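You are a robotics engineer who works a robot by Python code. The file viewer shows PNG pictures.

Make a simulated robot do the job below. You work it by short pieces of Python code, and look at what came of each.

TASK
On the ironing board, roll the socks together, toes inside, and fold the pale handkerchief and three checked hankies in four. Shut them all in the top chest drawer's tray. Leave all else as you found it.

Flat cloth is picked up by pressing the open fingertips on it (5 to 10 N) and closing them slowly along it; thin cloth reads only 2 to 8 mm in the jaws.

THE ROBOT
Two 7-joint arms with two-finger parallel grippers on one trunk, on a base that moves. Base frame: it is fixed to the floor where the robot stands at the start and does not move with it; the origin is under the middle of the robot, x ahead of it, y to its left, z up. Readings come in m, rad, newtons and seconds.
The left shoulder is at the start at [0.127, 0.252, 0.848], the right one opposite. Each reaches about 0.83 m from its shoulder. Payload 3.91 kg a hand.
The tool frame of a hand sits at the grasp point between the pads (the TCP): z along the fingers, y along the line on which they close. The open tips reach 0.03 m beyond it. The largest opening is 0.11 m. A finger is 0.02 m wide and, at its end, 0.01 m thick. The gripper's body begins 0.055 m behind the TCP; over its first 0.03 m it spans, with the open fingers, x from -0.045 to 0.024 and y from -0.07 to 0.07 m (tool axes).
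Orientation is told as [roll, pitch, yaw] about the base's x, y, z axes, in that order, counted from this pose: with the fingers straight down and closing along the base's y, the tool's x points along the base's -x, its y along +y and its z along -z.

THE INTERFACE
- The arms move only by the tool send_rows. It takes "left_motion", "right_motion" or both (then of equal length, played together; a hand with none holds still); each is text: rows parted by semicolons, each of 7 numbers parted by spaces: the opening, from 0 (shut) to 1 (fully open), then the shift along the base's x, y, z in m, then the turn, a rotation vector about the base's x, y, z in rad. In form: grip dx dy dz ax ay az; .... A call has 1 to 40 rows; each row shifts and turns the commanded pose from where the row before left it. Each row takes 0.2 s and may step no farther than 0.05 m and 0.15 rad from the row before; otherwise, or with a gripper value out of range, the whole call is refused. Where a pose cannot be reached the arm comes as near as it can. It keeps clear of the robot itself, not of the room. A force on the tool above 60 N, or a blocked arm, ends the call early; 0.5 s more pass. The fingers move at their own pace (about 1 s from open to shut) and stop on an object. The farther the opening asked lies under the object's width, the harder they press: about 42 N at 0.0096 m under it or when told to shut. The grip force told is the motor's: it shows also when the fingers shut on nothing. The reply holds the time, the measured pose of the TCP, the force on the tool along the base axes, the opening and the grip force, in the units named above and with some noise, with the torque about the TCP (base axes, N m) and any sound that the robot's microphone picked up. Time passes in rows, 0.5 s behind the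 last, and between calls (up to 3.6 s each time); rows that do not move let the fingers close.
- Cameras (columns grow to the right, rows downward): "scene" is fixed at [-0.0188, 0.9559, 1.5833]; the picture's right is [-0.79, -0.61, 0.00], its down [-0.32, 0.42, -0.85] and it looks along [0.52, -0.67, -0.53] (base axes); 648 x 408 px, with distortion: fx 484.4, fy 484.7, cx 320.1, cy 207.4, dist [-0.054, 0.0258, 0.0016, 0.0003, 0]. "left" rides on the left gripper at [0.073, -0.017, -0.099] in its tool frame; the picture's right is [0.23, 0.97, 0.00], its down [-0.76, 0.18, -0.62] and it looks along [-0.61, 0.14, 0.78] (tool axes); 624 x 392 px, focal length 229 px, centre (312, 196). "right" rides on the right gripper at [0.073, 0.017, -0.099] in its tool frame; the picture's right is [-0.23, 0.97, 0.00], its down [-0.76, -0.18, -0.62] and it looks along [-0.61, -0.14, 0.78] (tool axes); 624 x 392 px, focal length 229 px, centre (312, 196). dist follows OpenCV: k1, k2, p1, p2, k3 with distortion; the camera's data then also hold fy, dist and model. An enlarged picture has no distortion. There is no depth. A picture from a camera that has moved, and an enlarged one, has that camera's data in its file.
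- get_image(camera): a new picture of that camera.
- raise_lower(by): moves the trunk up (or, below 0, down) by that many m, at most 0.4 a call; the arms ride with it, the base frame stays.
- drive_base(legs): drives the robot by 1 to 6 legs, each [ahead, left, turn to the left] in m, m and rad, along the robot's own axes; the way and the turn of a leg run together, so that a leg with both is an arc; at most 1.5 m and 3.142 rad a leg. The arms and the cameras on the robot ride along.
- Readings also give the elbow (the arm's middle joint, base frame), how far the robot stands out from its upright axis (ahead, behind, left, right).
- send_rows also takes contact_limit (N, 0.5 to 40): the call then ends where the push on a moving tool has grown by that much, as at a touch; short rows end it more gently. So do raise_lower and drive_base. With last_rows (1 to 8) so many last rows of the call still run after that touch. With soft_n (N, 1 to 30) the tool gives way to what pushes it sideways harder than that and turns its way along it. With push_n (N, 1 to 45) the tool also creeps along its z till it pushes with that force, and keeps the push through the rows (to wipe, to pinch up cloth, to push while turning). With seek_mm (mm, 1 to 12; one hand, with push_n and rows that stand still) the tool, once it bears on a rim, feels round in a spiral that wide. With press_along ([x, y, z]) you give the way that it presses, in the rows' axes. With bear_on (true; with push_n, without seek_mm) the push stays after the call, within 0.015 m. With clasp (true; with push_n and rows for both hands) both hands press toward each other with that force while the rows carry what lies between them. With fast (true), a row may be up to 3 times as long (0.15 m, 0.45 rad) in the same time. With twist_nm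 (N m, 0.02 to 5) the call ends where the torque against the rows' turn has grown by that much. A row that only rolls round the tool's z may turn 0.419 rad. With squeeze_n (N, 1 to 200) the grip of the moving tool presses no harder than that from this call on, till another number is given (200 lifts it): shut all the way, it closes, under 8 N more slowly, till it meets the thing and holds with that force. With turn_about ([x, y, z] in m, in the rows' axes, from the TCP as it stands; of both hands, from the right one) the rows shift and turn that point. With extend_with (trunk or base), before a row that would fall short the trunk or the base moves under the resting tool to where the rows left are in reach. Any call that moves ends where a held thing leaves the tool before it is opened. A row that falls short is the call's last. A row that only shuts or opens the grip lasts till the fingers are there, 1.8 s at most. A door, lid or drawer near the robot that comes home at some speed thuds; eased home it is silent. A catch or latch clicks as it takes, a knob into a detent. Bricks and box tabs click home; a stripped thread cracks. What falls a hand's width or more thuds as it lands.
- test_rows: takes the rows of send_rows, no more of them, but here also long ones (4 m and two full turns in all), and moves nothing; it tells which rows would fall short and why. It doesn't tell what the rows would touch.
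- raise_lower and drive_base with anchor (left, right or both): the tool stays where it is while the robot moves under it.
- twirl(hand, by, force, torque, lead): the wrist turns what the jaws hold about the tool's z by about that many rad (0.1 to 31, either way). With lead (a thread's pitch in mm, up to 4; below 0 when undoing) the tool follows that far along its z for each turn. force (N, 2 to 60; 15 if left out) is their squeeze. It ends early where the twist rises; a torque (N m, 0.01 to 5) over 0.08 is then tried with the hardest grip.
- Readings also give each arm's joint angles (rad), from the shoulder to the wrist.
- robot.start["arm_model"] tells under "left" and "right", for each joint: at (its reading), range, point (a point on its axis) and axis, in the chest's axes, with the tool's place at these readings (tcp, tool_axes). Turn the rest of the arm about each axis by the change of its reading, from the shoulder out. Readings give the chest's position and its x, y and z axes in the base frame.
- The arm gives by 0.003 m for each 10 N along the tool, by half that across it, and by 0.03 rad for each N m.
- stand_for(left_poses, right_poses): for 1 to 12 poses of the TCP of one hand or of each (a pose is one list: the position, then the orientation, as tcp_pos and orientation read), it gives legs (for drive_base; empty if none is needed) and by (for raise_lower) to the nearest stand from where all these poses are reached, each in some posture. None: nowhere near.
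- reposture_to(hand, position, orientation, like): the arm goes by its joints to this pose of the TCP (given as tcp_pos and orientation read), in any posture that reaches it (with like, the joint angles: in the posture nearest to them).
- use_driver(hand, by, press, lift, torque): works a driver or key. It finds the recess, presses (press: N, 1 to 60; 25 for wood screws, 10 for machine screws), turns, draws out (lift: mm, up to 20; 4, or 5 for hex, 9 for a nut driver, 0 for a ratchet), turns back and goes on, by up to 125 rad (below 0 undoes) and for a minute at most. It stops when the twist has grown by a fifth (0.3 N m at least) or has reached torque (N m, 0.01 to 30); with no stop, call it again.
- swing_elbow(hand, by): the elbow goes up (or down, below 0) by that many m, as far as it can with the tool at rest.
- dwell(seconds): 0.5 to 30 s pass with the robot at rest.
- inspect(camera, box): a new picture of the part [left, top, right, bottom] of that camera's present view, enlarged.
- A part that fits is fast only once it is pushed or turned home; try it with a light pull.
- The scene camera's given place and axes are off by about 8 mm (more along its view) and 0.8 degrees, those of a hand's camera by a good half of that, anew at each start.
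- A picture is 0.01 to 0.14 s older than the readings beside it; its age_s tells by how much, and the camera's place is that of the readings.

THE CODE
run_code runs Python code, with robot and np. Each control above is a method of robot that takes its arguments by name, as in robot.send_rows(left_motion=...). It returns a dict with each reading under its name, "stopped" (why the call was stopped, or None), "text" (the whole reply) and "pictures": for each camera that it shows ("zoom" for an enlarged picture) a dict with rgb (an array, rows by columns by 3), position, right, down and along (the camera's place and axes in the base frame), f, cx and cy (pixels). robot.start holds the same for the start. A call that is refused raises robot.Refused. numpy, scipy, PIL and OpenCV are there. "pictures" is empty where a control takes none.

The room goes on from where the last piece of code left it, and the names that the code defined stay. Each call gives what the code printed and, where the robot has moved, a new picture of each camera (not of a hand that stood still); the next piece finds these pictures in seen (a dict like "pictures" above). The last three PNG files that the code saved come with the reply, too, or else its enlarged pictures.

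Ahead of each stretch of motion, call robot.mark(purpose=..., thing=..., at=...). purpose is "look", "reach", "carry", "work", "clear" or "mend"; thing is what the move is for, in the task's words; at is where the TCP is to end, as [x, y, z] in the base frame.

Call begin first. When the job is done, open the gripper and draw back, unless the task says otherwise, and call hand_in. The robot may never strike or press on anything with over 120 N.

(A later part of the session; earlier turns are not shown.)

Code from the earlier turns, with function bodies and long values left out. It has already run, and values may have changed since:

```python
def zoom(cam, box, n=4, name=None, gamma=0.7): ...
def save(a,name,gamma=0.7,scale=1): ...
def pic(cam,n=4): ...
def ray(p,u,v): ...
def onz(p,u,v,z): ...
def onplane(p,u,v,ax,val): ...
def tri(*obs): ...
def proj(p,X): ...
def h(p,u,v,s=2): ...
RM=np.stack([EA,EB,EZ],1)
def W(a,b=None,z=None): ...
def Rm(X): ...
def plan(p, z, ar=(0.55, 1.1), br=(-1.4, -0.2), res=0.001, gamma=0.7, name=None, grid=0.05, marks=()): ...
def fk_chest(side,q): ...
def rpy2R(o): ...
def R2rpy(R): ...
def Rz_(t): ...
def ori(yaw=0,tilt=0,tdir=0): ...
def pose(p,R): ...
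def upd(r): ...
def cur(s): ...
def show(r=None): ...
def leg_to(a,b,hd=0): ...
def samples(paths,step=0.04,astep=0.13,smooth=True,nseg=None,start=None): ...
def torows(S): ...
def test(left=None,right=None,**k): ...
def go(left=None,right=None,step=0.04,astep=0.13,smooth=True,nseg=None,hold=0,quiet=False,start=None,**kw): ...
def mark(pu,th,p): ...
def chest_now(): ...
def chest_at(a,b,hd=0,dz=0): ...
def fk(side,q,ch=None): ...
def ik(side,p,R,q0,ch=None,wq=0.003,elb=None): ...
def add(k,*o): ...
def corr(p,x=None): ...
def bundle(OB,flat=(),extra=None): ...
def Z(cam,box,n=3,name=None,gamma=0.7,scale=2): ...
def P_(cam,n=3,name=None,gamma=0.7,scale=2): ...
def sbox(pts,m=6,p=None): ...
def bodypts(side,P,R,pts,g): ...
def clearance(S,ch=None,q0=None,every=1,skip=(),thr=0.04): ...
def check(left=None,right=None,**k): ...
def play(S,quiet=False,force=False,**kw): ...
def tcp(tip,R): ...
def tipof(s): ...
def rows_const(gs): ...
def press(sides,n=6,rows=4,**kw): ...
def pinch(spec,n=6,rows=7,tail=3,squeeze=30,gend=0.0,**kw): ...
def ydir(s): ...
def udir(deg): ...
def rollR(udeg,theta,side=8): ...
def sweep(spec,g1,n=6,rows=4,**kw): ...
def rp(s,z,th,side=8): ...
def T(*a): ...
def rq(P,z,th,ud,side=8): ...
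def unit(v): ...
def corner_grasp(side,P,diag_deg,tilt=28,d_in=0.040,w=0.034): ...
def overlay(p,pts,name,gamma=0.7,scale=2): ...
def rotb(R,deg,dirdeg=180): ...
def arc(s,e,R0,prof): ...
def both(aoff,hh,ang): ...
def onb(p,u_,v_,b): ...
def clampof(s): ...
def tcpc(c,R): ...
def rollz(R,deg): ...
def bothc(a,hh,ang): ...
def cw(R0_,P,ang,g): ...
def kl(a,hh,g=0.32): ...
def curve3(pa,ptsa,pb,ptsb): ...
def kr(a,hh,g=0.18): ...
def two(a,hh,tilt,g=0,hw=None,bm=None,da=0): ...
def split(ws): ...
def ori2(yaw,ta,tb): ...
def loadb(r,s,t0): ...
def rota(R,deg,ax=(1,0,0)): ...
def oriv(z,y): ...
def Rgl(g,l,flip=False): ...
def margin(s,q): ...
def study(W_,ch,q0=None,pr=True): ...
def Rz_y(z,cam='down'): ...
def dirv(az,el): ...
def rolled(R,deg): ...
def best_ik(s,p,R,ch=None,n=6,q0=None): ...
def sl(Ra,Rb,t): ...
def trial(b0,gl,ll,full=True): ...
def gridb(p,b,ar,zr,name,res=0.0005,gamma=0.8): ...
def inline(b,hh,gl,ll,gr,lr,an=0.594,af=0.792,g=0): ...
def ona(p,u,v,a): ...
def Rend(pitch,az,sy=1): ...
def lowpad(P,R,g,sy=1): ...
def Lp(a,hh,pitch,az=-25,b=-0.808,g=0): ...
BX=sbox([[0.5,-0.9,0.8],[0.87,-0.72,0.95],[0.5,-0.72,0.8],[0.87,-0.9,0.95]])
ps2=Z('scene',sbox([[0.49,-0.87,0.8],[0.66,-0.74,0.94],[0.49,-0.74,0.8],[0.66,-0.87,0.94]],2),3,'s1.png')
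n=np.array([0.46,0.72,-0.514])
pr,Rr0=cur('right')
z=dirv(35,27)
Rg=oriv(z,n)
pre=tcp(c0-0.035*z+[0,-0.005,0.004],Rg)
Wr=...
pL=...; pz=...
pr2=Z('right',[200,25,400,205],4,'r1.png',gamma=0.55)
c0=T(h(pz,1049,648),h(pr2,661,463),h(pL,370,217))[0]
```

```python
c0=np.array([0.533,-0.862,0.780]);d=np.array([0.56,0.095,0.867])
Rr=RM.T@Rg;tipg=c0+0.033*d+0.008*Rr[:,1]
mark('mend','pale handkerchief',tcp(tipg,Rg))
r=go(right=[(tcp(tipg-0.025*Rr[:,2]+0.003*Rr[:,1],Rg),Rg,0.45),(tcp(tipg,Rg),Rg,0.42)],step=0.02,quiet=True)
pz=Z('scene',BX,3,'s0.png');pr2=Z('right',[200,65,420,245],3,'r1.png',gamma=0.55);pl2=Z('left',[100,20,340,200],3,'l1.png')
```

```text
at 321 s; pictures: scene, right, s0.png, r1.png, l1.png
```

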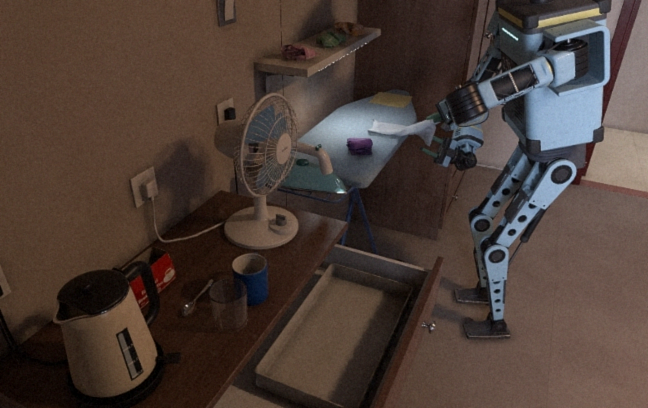

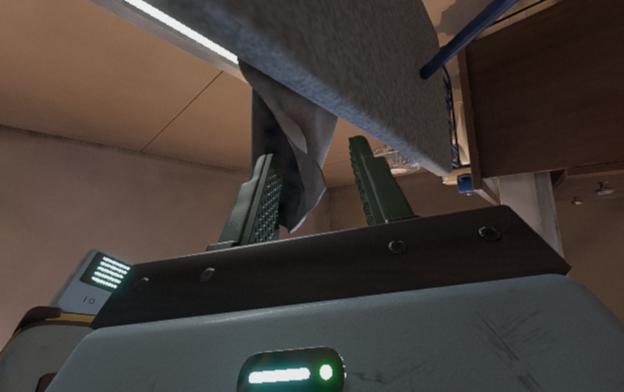

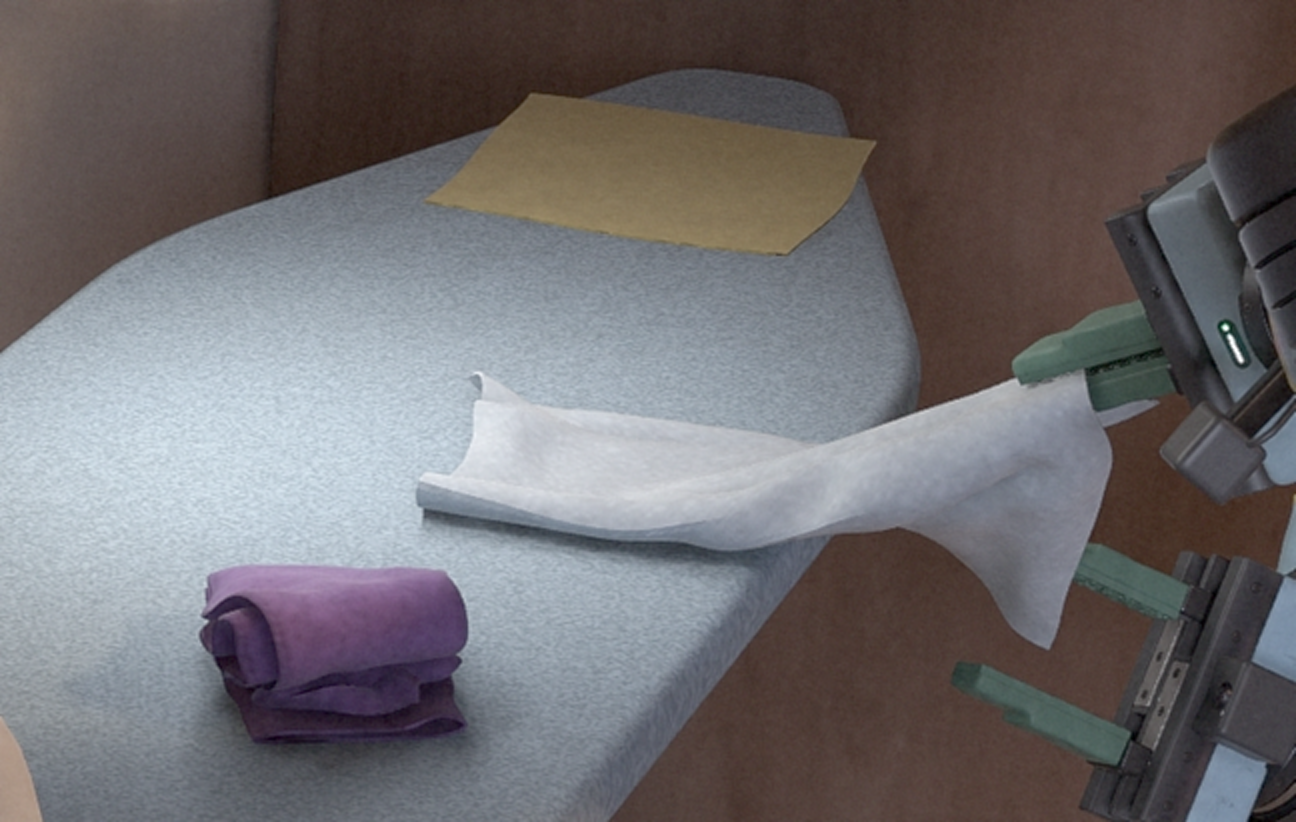

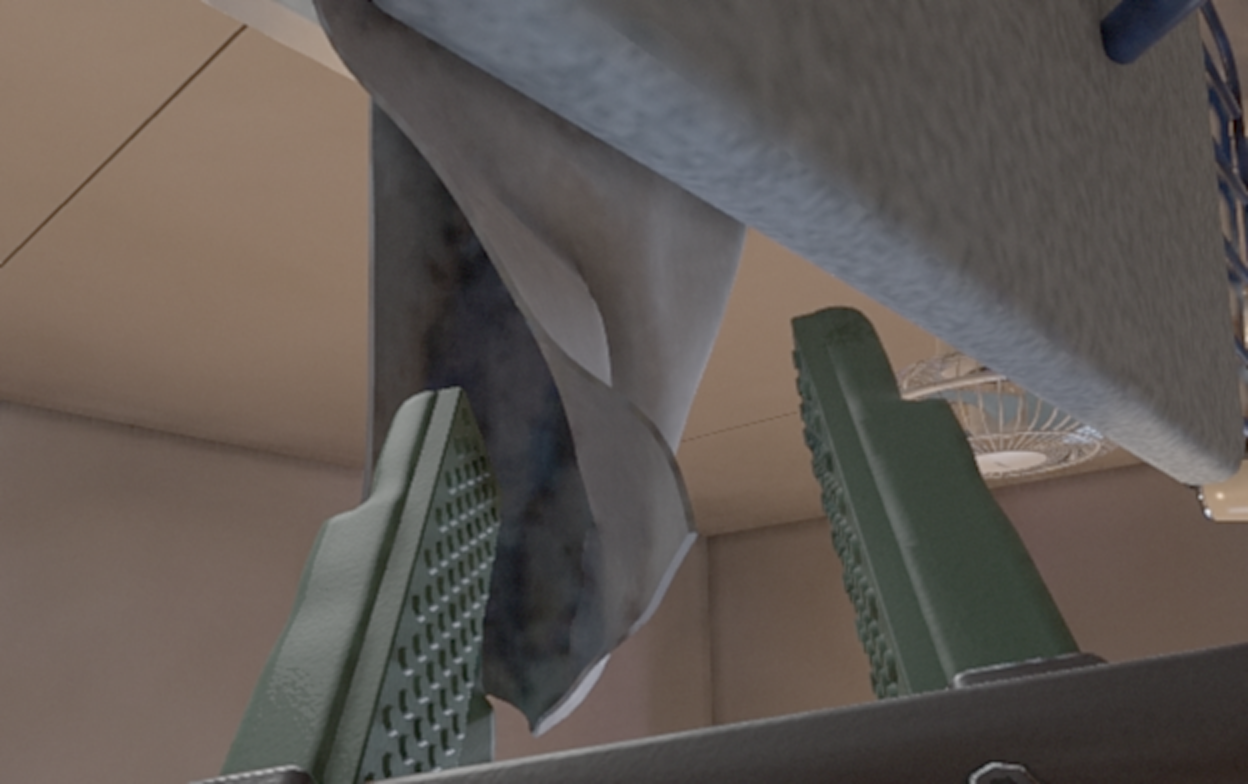

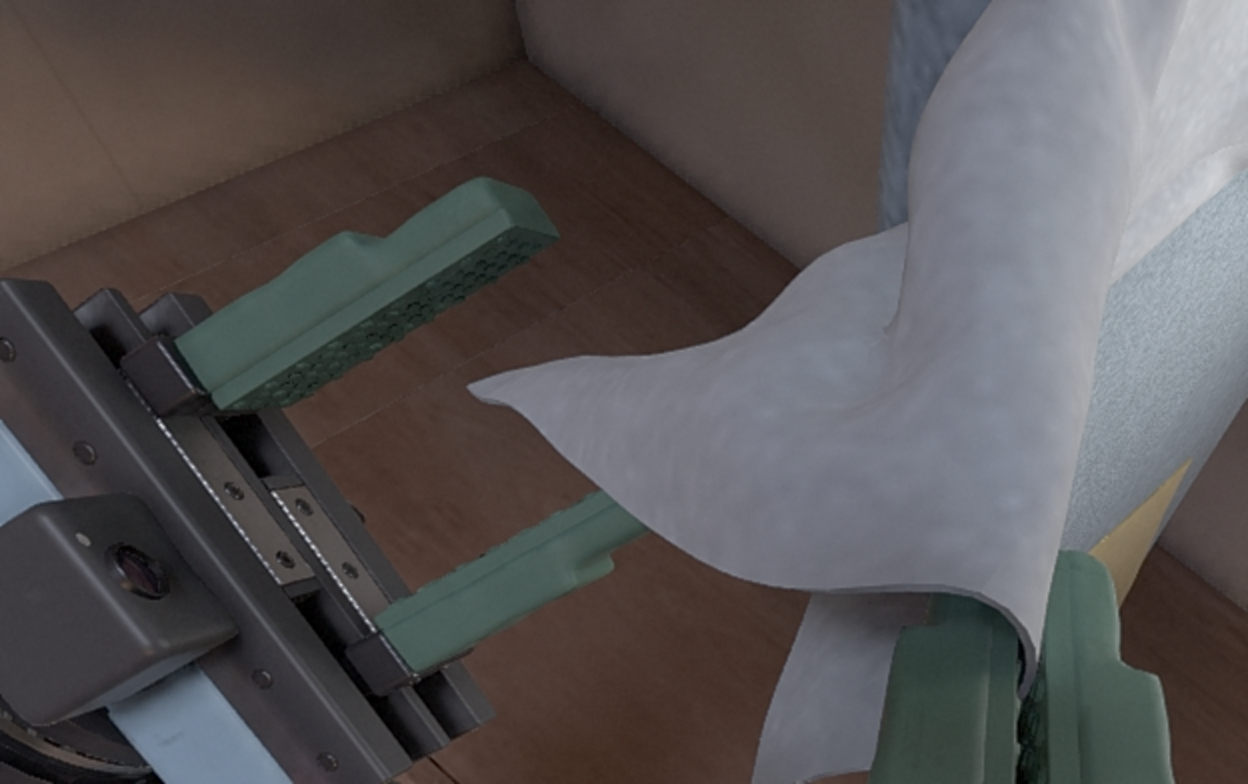

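```python
def intool(s,X):
    p,R=cur(s);return (RM.T@R).T@(np.array(X)-p)-[0,0,0.03]
X=T(h(pr2,696,533),h(pl2,469,388));X2=T(h(pr2,696,533),h(pz,1049,648));print(X,intool('right',X[0]),X2,intool('right',X2[0]))
t0=tipof('right');t1=t0-0.009*Rr[:,1]+0.005*Rr[:,2]
r=go(right=[(tcp(t1,Rg),Rg,0.08),(tcp(t1,Rg),Rg,0.0)],nseg=[3,1],hold=1,squeeze_n=30)
pz=Z('scene',BX,3,'s0.png');pr2=Z('right',[200,65,420,245],3,'r1.png',gamma=0.55);pl2=Z('left',[100,20,340,200],3,'l1.png')
```

```text
(array([ 0.5346, -0.855 ,  0.7856]), [0.0029, 0.0029]) [-0.0069  0.0111 -0.0211] (array([ 0.5323, -0.8706,  0.7757]), [0.001, 0.001]) [ 0.0052  0.0105 -0.0352]
t 323.4 stopped None
l [ 0.5219 -0.7955  0.9255] z [ 0.76 -0.42 -0.49] y [ 0.54 -0.01  0.84] F [0.  0.6 0.4] w 0.0019 g 24.8 q [ 1.52  0.38 -2.09  2.21 -0.2  -1.03  0.31] elb [ 0.36 -0.43  1.12]
r [ 0.5333 -0.8722  0.7976] z [0.73 0.51 0.45] y [ 0.13  0.54 -0.83] F [ 0.1 -0.4  0.9] w 0.0019 g 26.2 q [ 0.51  0.46 -1.63  1.32 -1.85 -1.61  1.16] elb [ 0.43 -1.18  0.93]
base [ 0.193 -0.876] 22.0 chest [ 0.2012 -0.8727  1.2374] bow 14.0 out [0.4, 0.28, 0.42, 0.44] travel [-0.486, 0.028]
NOTE: ["right joints allow a turn about the tool's z of: [1.745, -4.538]"]
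at 323 s; pictures: scene, right, s0.png, r1.png, l1.png
```

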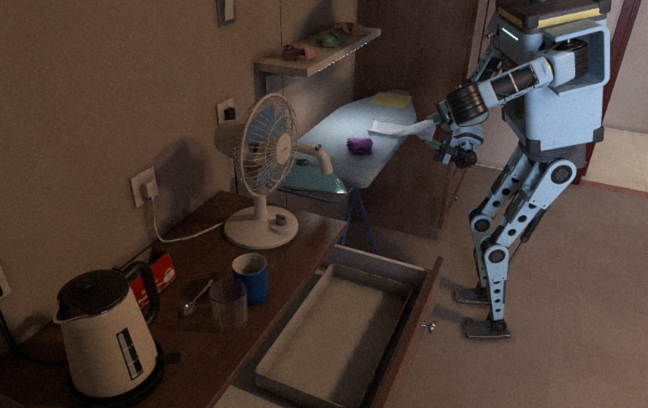

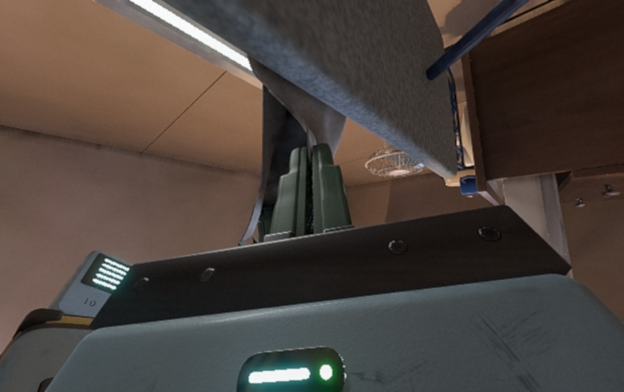

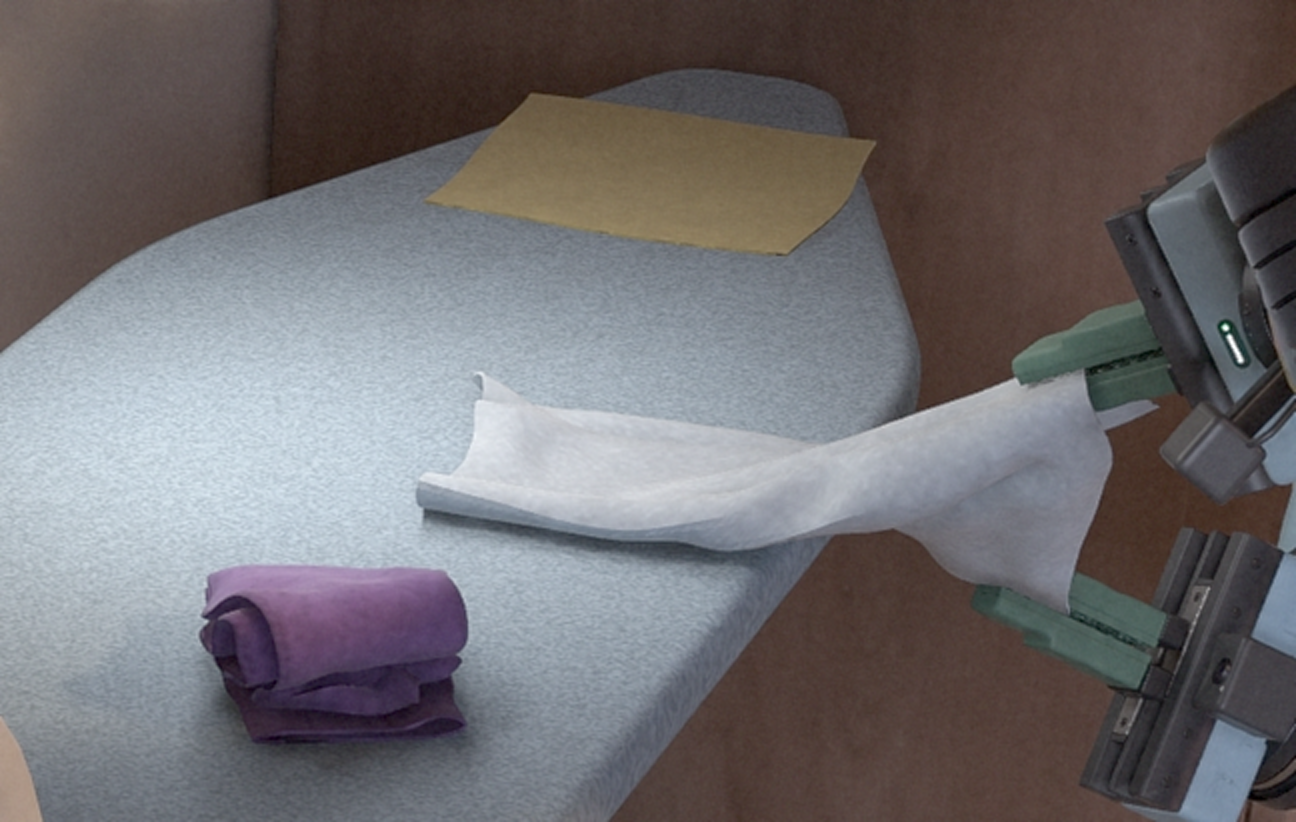

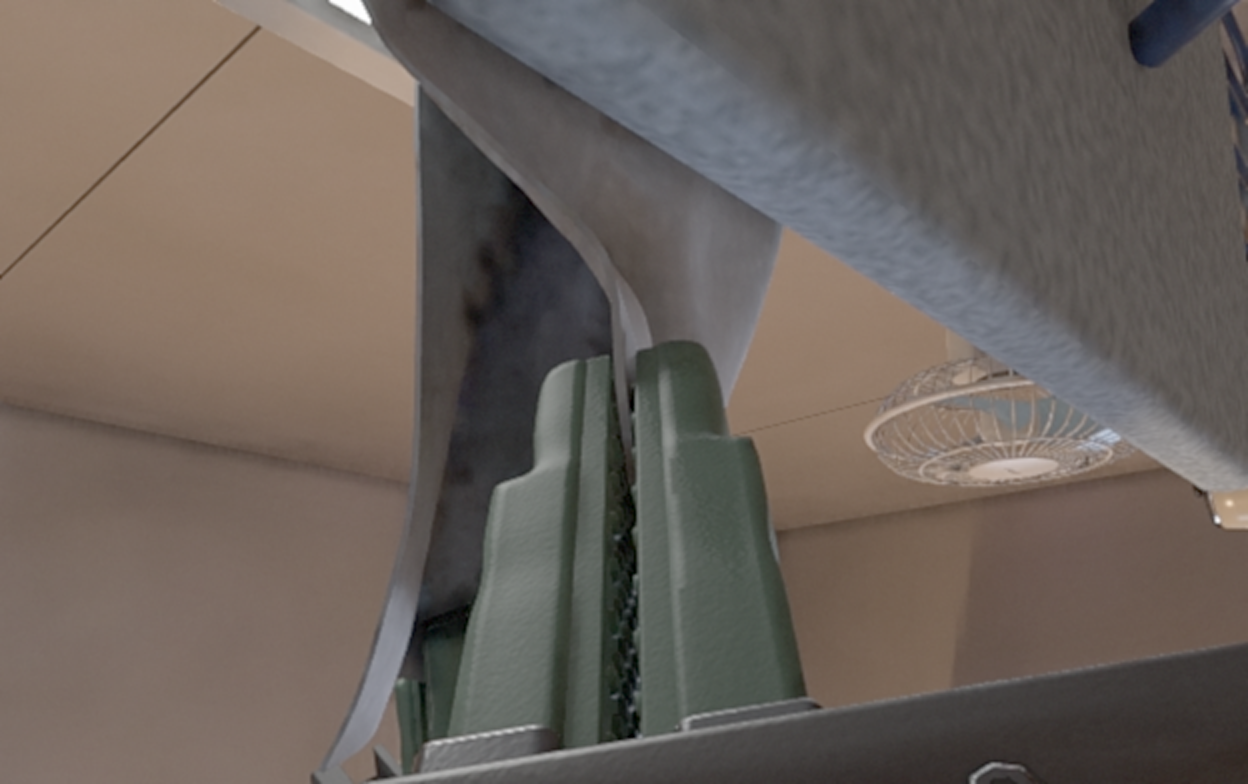

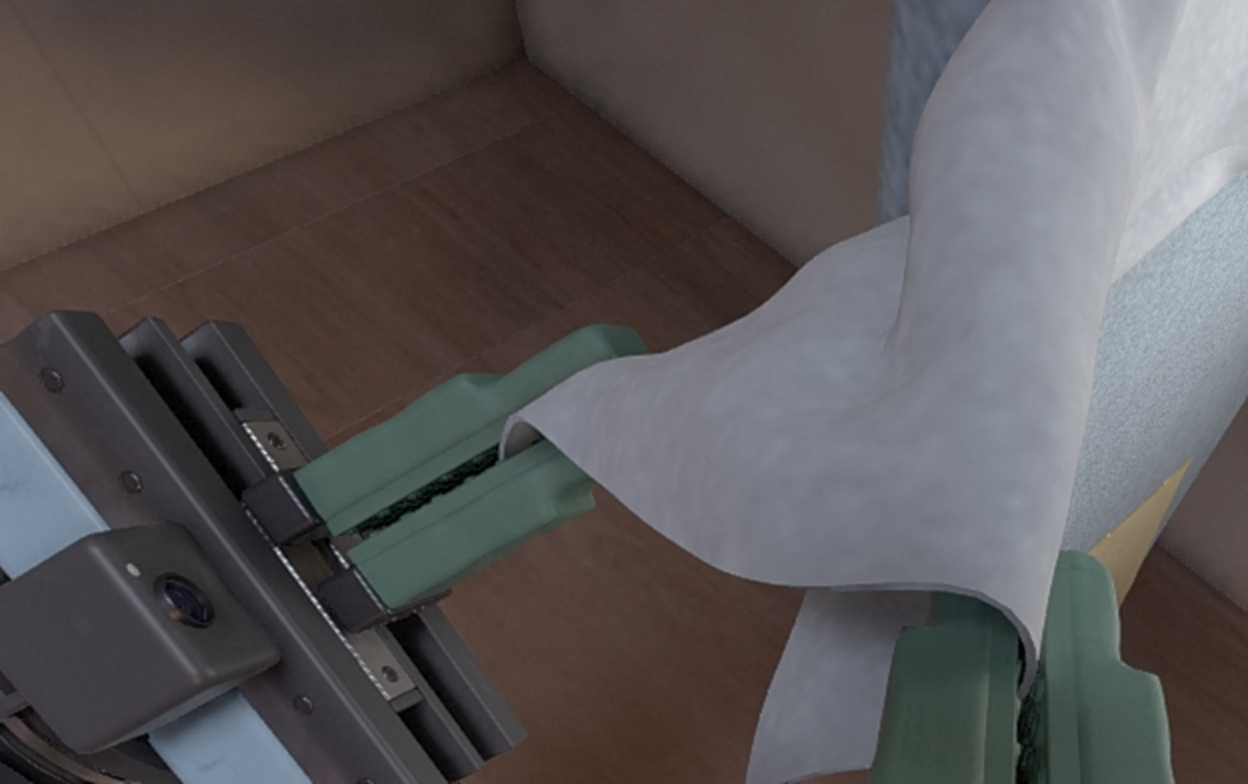

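```python
def Rp(a,hh,pitch,az=35,b=-0.860,g=0,off=0.007):
    R=Rend(pitch,az,-1);y=RM.T@R[:,1]
    return (tcp(np.array([a,b,0.835+hh])+off*y,R),R,g)
def pair(a,hh,pitch,**k): return Lp(a,hh,pitch),Rp(a,hh,pitch,**k)
A=[(0.543,0.078,33),(0.537,0.083,35),(0.527,0.092,40)]
L1=[Lp(*x) for x in A];R1=[Rp(0.546,0.012,-6),Rp(0.536,0.055,18),Rp(0.527,0.092,40)]
B=[(0.565,0.112,58),(0.61,0.108,75),(0.655,0.085,90),(0.685,0.055,102),(0.70,0.032,110)]
L2=[Lp(*x) for x in B];R2=[Rp(*x) for x in B]
check(left=L1,right=R1)
check(left=L1+L2,right=R1+R2)
```

```text
TEST 12 rows: right hand would fall short: row 12 (row 12: joint 4 at its end (1 is at the shoulder); short by 0.014 m and 0.105 rad; no clear posture reaches the last pose from here; it does with the base -0.071 m ahead and 0.071 to the left; it does with the tool turned by [0.157, -0.192, -0.105] rad about the base axes; with extend_with the robot looks for a place from which the rows are in reach)
left ik err 0.0000 q [ 1.61  0.39 -2.06  2.3   0.03 -1.04  0.3 ] elb [ 0.37 -0.42  1.15]
right ik err 0.0202 q [ 0.63  0.82 -1.47  2.51 -0.5  -1.34  0.14] elb [ 0.49 -1.27  1.  ]
hands (0.059, 'body', 'body', 12)
near: {('right', 'ward'): (0.021, 'elbow', 10)}
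TEST 25 rows: left hand would fall short: row 24, 25 (row 24: the arm is stretched; short by 0.009 m and 0.035 rad; the last pose is in reach with the trunk moved by -0.1 m; with extend_with the robot looks for a place from which the rows are in reach)
right hand would fall short: row 12, 13, 14, 15 (row 12: joint 4 at its end (1 is at the shoulder); short by 0.013 m and 0.105 rad; another posture of the arm reaches the last pose; with extend_with the robot looks for a place from which the rows are in reach)
left ik err 0.0262 q [ 1.52 -0.4  -1.64  0.19  1.97 -1.5  -1.33] elb [ 0.44 -0.67  1.14]
right ik err 0.0345 q [ 1.02  0.8  -0.99  1.57  1.67 -1.19 -0.58] elb [ 0.57 -1.23  1.07]
hands (0.059, 'body', 'body', 10)
near: {('right', 'ward'): (0.001, 'elbow', 18)}
at 323 s; pictures: scene
```

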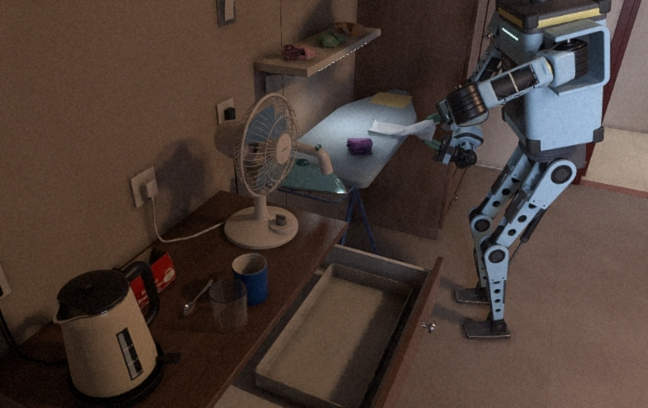

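```python
pl_,Rl_=cur('left');pr_,Rr_=cur('right')
for base in [(0.17,-0.82,0),(0.20,-0.81,0),(0.22,-0.82,0),(0.2,-0.82,5)]:
    for dz in (0,-0.05):
        print('==',base,dz)
        study({'left':[(pl_,Rl_,0)]+L1+L2,'right':[(pr_,Rr_,0)]+R1+R2},chest_at(*base,dz=dz))
```

```text
== (0.17, -0.82, 0) 0
left q0 [ 1.32  0.53 -1.96  2.3  -0.25 -1.36  0.3 ] margin (0.12, 4)
right q0 [ 1.08  0.13 -2.57  1.18 -1.24 -1.88  1.42] margin (0.0, 3)
left ik err 0.0001 q [ 1.47  0.12 -1.45  0.77  1.83 -1.4  -0.94] elb [ 0.51 -0.56  1.12]
right ik err 0.0002 q [ 1.83  0.16 -2.45  0.96 -0.1   1.    1.75] elb [ 0.53 -1.1   1.22]
hands (0.059, 'body', 'body', 7)
near: {}
== (0.17, -0.82, 0) -0.05
left q0 [ 1.51  0.5  -1.99  2.42 -0.1  -1.45  0.36] margin (0.02, 4)
right q0 [ 1.21  0.19 -2.57  1.44 -1.26 -1.9   1.29] margin (0.0, 3)
left ik err 0.0001 q [ 1.55  0.18 -1.47  0.9   1.89 -1.42 -0.85] elb [ 0.52 -0.54  1.1 ]
right ik err 0.0056 q [ 1.7   0.35 -1.85  1.07  2.37 -1.14 -1.02] elb [ 0.52 -1.16  1.14]
hands (0.059, 'body', 'body', 7)
near: {}
== (0.2, -0.81, 0) 0
left q0 [ 1.35  0.44 -2.05  2.34 -0.28 -1.49  0.37] margin (0.08, 4)
right q0 [ 1.05  0.16 -2.57  1.25 -1.3  -1.92  1.35] margin (0.0, 3)
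left ik err 0.0000 q [ 1.45  0.21 -1.48  1.    1.82 -1.33 -0.81] elb [ 0.54 -0.52  1.12]
right ik err 0.0003 q [ 1.62  0.41 -1.86  1.18  2.31 -1.04 -1.02] elb [ 0.54 -1.17  1.16]
hands (0.059, 'body', 'body', 7)
near: {}
== (0.2, -0.81, 0) -0.05
left q0 [ 1.53  0.4  -2.06  2.46 -0.12 -1.58  0.43] margin (0.0, 4)
right q0 [ 1.18  0.23 -2.57  1.51 -1.33 -1.93  1.22] margin (0.0, 3)
left ik err 0.0063 q [ 1.53  0.25 -1.47  1.1   1.86 -1.37 -0.73] elb [ 0.54 -0.51  1.09]
right ik err 0.0312 q [ 1.73  0.45 -1.88  1.27  2.35 -1.06 -0.95] elb [ 0.54 -1.18  1.15]
hands (0.059, 'body', 'body', 7)
near: {}
== (0.22, -0.82, 0) 0
left q0 [ 1.35  0.44 -2.11  2.39 -0.32 -1.55  0.4 ] margin (0.02, 4)
right q0 [ 1.03  0.15 -2.57  1.27 -1.32 -1.94  1.3 ] margin (0.0, 3)
left ik err 0.0000 q [ 1.46  0.29 -1.52  1.15  1.84 -1.28 -0.75] elb [ 0.55 -0.5   1.12]
right ik err 0.0088 q [ 1.64  0.43 -1.9   1.28  2.3  -0.97 -0.97] elb [ 0.56 -1.18  1.17]
hands (0.059, 'body', 'body', 7)
near: {}
== (0.22, -0.82, 0) -0.05
left q0 [ 1.54  0.38 -2.12  2.51 -0.16 -1.65  0.47] margin (0.0, 4)
right q0 [ 1.15  0.21 -2.57  1.53 -1.35 -1.95  1.16] margin (0.0, 3)
left ik err 0.0245 q [ 1.46  0.31 -1.38  1.24  1.76 -1.4  -0.65] elb [ 0.55 -0.49  1.07]
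right ik err 0.0410 q [ 1.7   0.48 -1.84  1.37  2.26 -1.02 -0.86] elb [ 0.56 -1.2   1.14]
hands (0.059, 'body', 'body', 7)
near: {('right', 'ward'): (0.026, 'elbow', 10)}
== (0.2, -0.82, 5) 0
left q0 [ 1.35  0.43 -2.02  2.32 -0.26 -1.39  0.31] margin (0.1, 4)
right q0 [ 1.04  0.19 -2.57  1.28 -1.26 -1.99  1.31] margin (0.0, 3)
left ik err 0.0001 q [ 1.46  0.07 -1.48  0.84  1.83 -1.38 -0.9 ] elb [ 0.52 -0.54  1.12]
right ik err 0.0113 q [ 1.66  0.52 -1.93  1.3   2.35 -0.95 -0.99] elb [ 0.56 -1.18  1.18]
hands (0.059, 'body', 'body', 7)
near: {}
== (0.2, -0.82, 5) -0.05
left q0 [ 1.53  0.39 -2.03  2.43 -0.11 -1.48  0.38] margin (0.01, 4)
right q0 [ 1.16  0.25 -2.57  1.54 -1.31 -1.99  1.17] margin (0.0, 3)
left ik err 0.0000 q [ 1.55  0.12 -1.49  0.96  1.88 -1.41 -0.82] elb [ 0.53 -0.53  1.1 ]
right ik err 0.0436 q [ 1.71  0.57 -1.85  1.39  2.28 -1.01 -0.88] elb [ 0.56 -1.2   1.14]
hands (0.059, 'body', 'body', 7)
near: {('right', 'ward'): (0.026, 'elbow', 11)}
at 323 s; pictures: none, as the robot has not moved
```

```python
w=[Rp(0.546,0.012,-6),Rp(0.541,0.035,6)]
if check(right=w):
    mark('work','pale handkerchief',w[-1][0])
    r=go(right=w,step=0.03,quiet=True)
    r=upd(robot.drive_base(legs=[leg_to(0.185,-0.81,0)],anchor='both'));show()
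    pz=Z('scene',BX,3,'s0.png');pR=P_('right',3,'r0.png');pL=P_('left',3,'l0.png')
```

```text
TEST 7 rows: every row is in reach
right ik err 0.0000 q [ 0.51  0.75 -1.6   2.1  -1.29 -1.3   0.27] elb [ 0.45 -1.26  0.98]
left ik err 0.0000 q [ 1.52  0.38 -2.09  2.21 -0.2  -1.03  0.31] elb [ 0.36 -0.43  1.12]
hands (0.06, 'body', 'body', 8)
near: {('right', 'ward'): (0.037, 'elbow', 7)}
t 329.2 stopped None
l [ 0.5224 -0.7948  0.926 ] z [ 0.76 -0.42 -0.49] y [ 0.54 -0.    0.84] F [0.4 0.6 0.5] w 0.0019 g 25.5 q [ 1.4   0.44 -2.06  2.32 -0.24 -1.45  0.4 ] elb [ 0.49 -0.44  1.09]
r [ 0.5164 -0.8766  0.8656] z [ 0.81  0.58 -0.08] y [-0.1   0.   -0.99] F [ 0.3 -0.4  0.7] w 0.0019 g 24.9 q [ 0.67  0.77 -1.6   2.04 -1.29 -0.87  0.37] elb [ 0.32 -1.27  0.99]
base [ 0.1866 -0.8136] 0.2 chest [ 0.1938 -0.8098  1.2376] bow 14.0 out [0.39, 0.28, 0.44, 0.53] travel [-0.486, 0.029]
at 329 s; pictures: scene, right, s0.png, r0.png, l0.png
```

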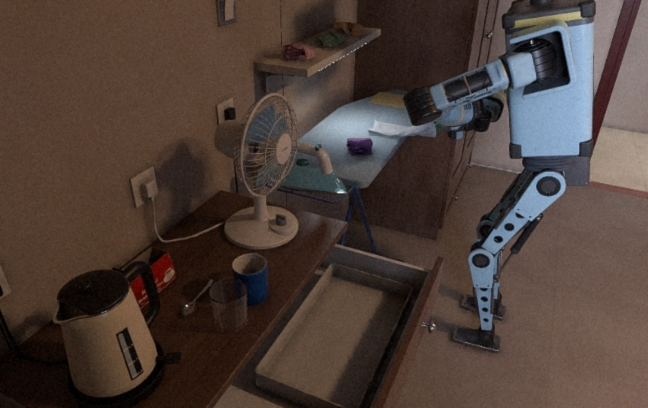

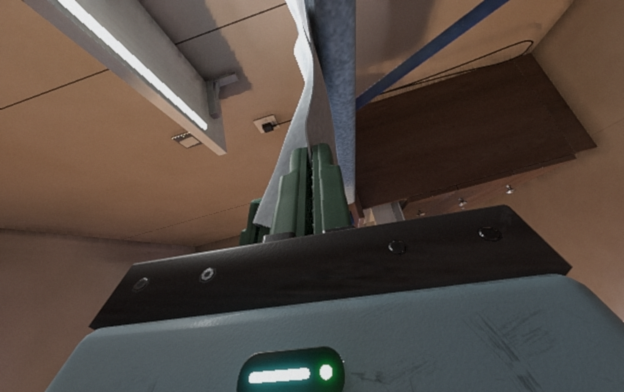

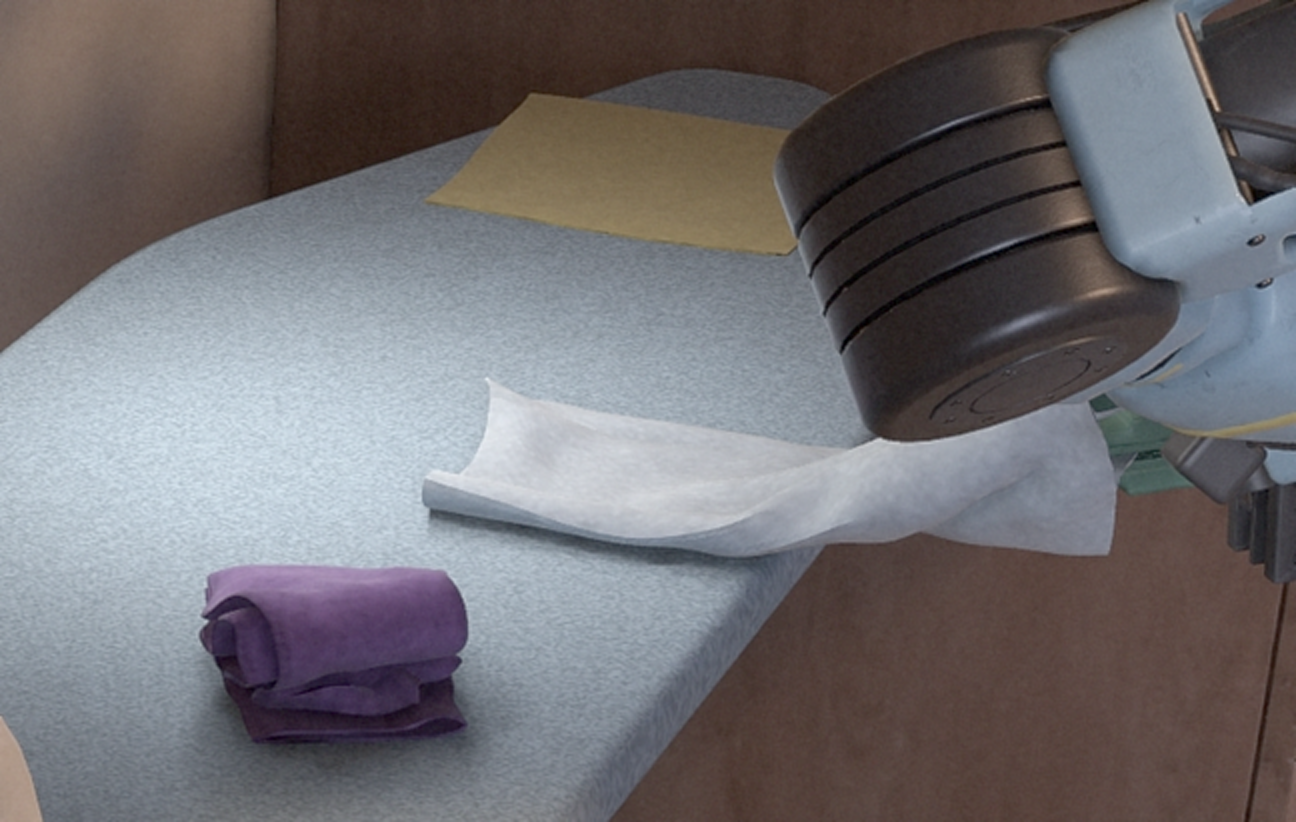

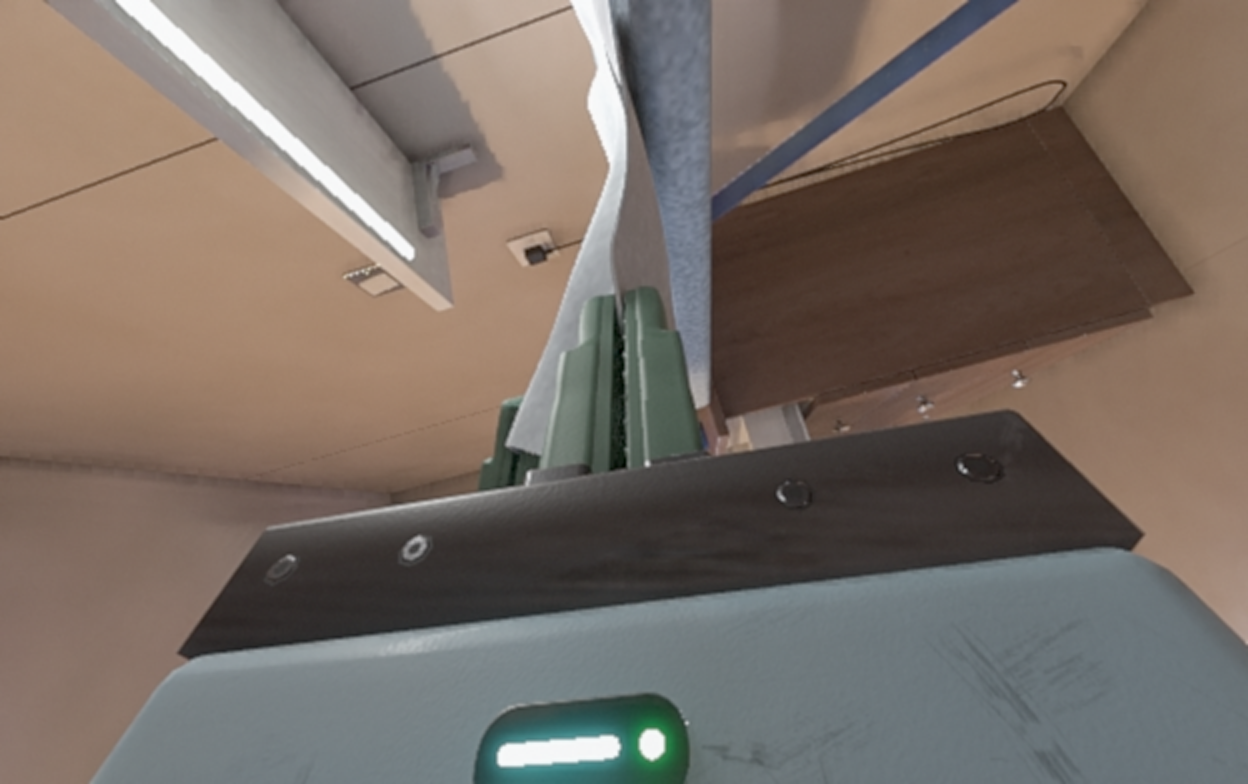

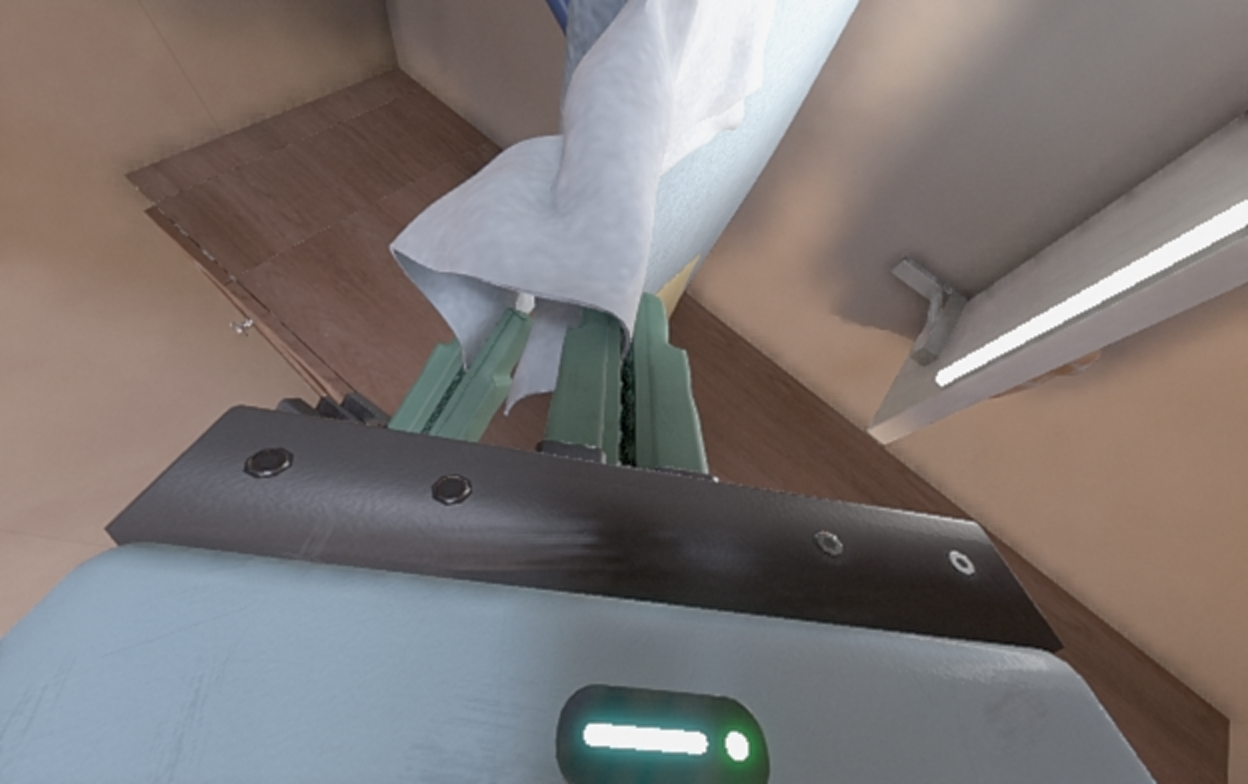

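```python
L1=[Lp(0.538,0.082,35),Lp(0.529,0.091,40)];R1=[Rp(0.536,0.064,24),Rp(0.529,0.091,40)]
check(left=L1+L2,right=R1+R2,astep=0.1)
```

```text
TEST 22 rows: every row is in reach
left ik err 0.0001 q [ 1.47  0.15 -1.49  0.87  1.86 -1.35 -0.88] elb [ 0.53 -0.54  1.12]
right ik err 0.0000 q [ 1.37  0.39 -1.37  1.09  1.9  -1.29 -0.93] elb [ 0.51 -1.16  1.1 ]
hands (0.059, 'body', 'body', 2)
near: {('right', 'ward'): (0.025, 'elbow', 12)}
at 329 s; pictures: scene
```

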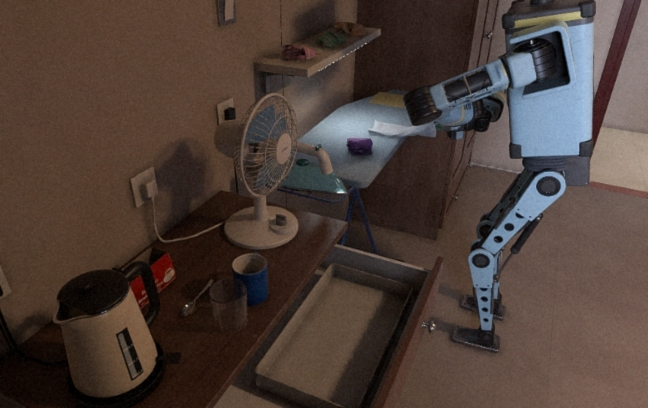

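```python
mark('work','pale handkerchief',L2[1][0])
r=go(left=L1+L2[:2],right=R1+R2[:2],astep=0.1,step=0.03)
pz=Z('scene',BX,3,'s0.png');pR=P_('right',3,'r0.png');pL=P_('left',3,'l0.png')
```

```text
t 332.7 stopped None
l [ 0.6032 -0.7954  0.9695] z [ 0.23 -0.42 -0.88] y [ 0.97 -0.    0.26] F [-0.1  0.8  0.5] w 0.0019 g 25.5 q [ 1.7   0.52 -1.75  2.01  1.12 -0.96 -0.02] elb [ 0.51 -0.42  1.19]
r [ 0.5966 -0.8777  0.9651] z [ 0.21  0.57 -0.79] y [-0.96 -0.   -0.26] F [-0.3 -0.3  0.5] w 0.0019 g 25.3 q [ 1.43  0.8  -1.51  2.11  1.14 -0.87 -0.3 ] elb [ 0.45 -1.28  1.14]
base [ 0.1865 -0.8135] 0.2 chest [ 0.1939 -0.8096  1.2371] bow 14.1 out [0.46, 0.28, 0.46, 0.53] travel [-0.486, 0.029]
NOTE: ["left joints allow a turn about the tool's z of: [3.84, -4.014]", "right joints allow a turn about the tool's z of: [4.189, -4.014]"]
at 333 s; pictures: scene, right, left, s0.png, r0.png, l0.png
```

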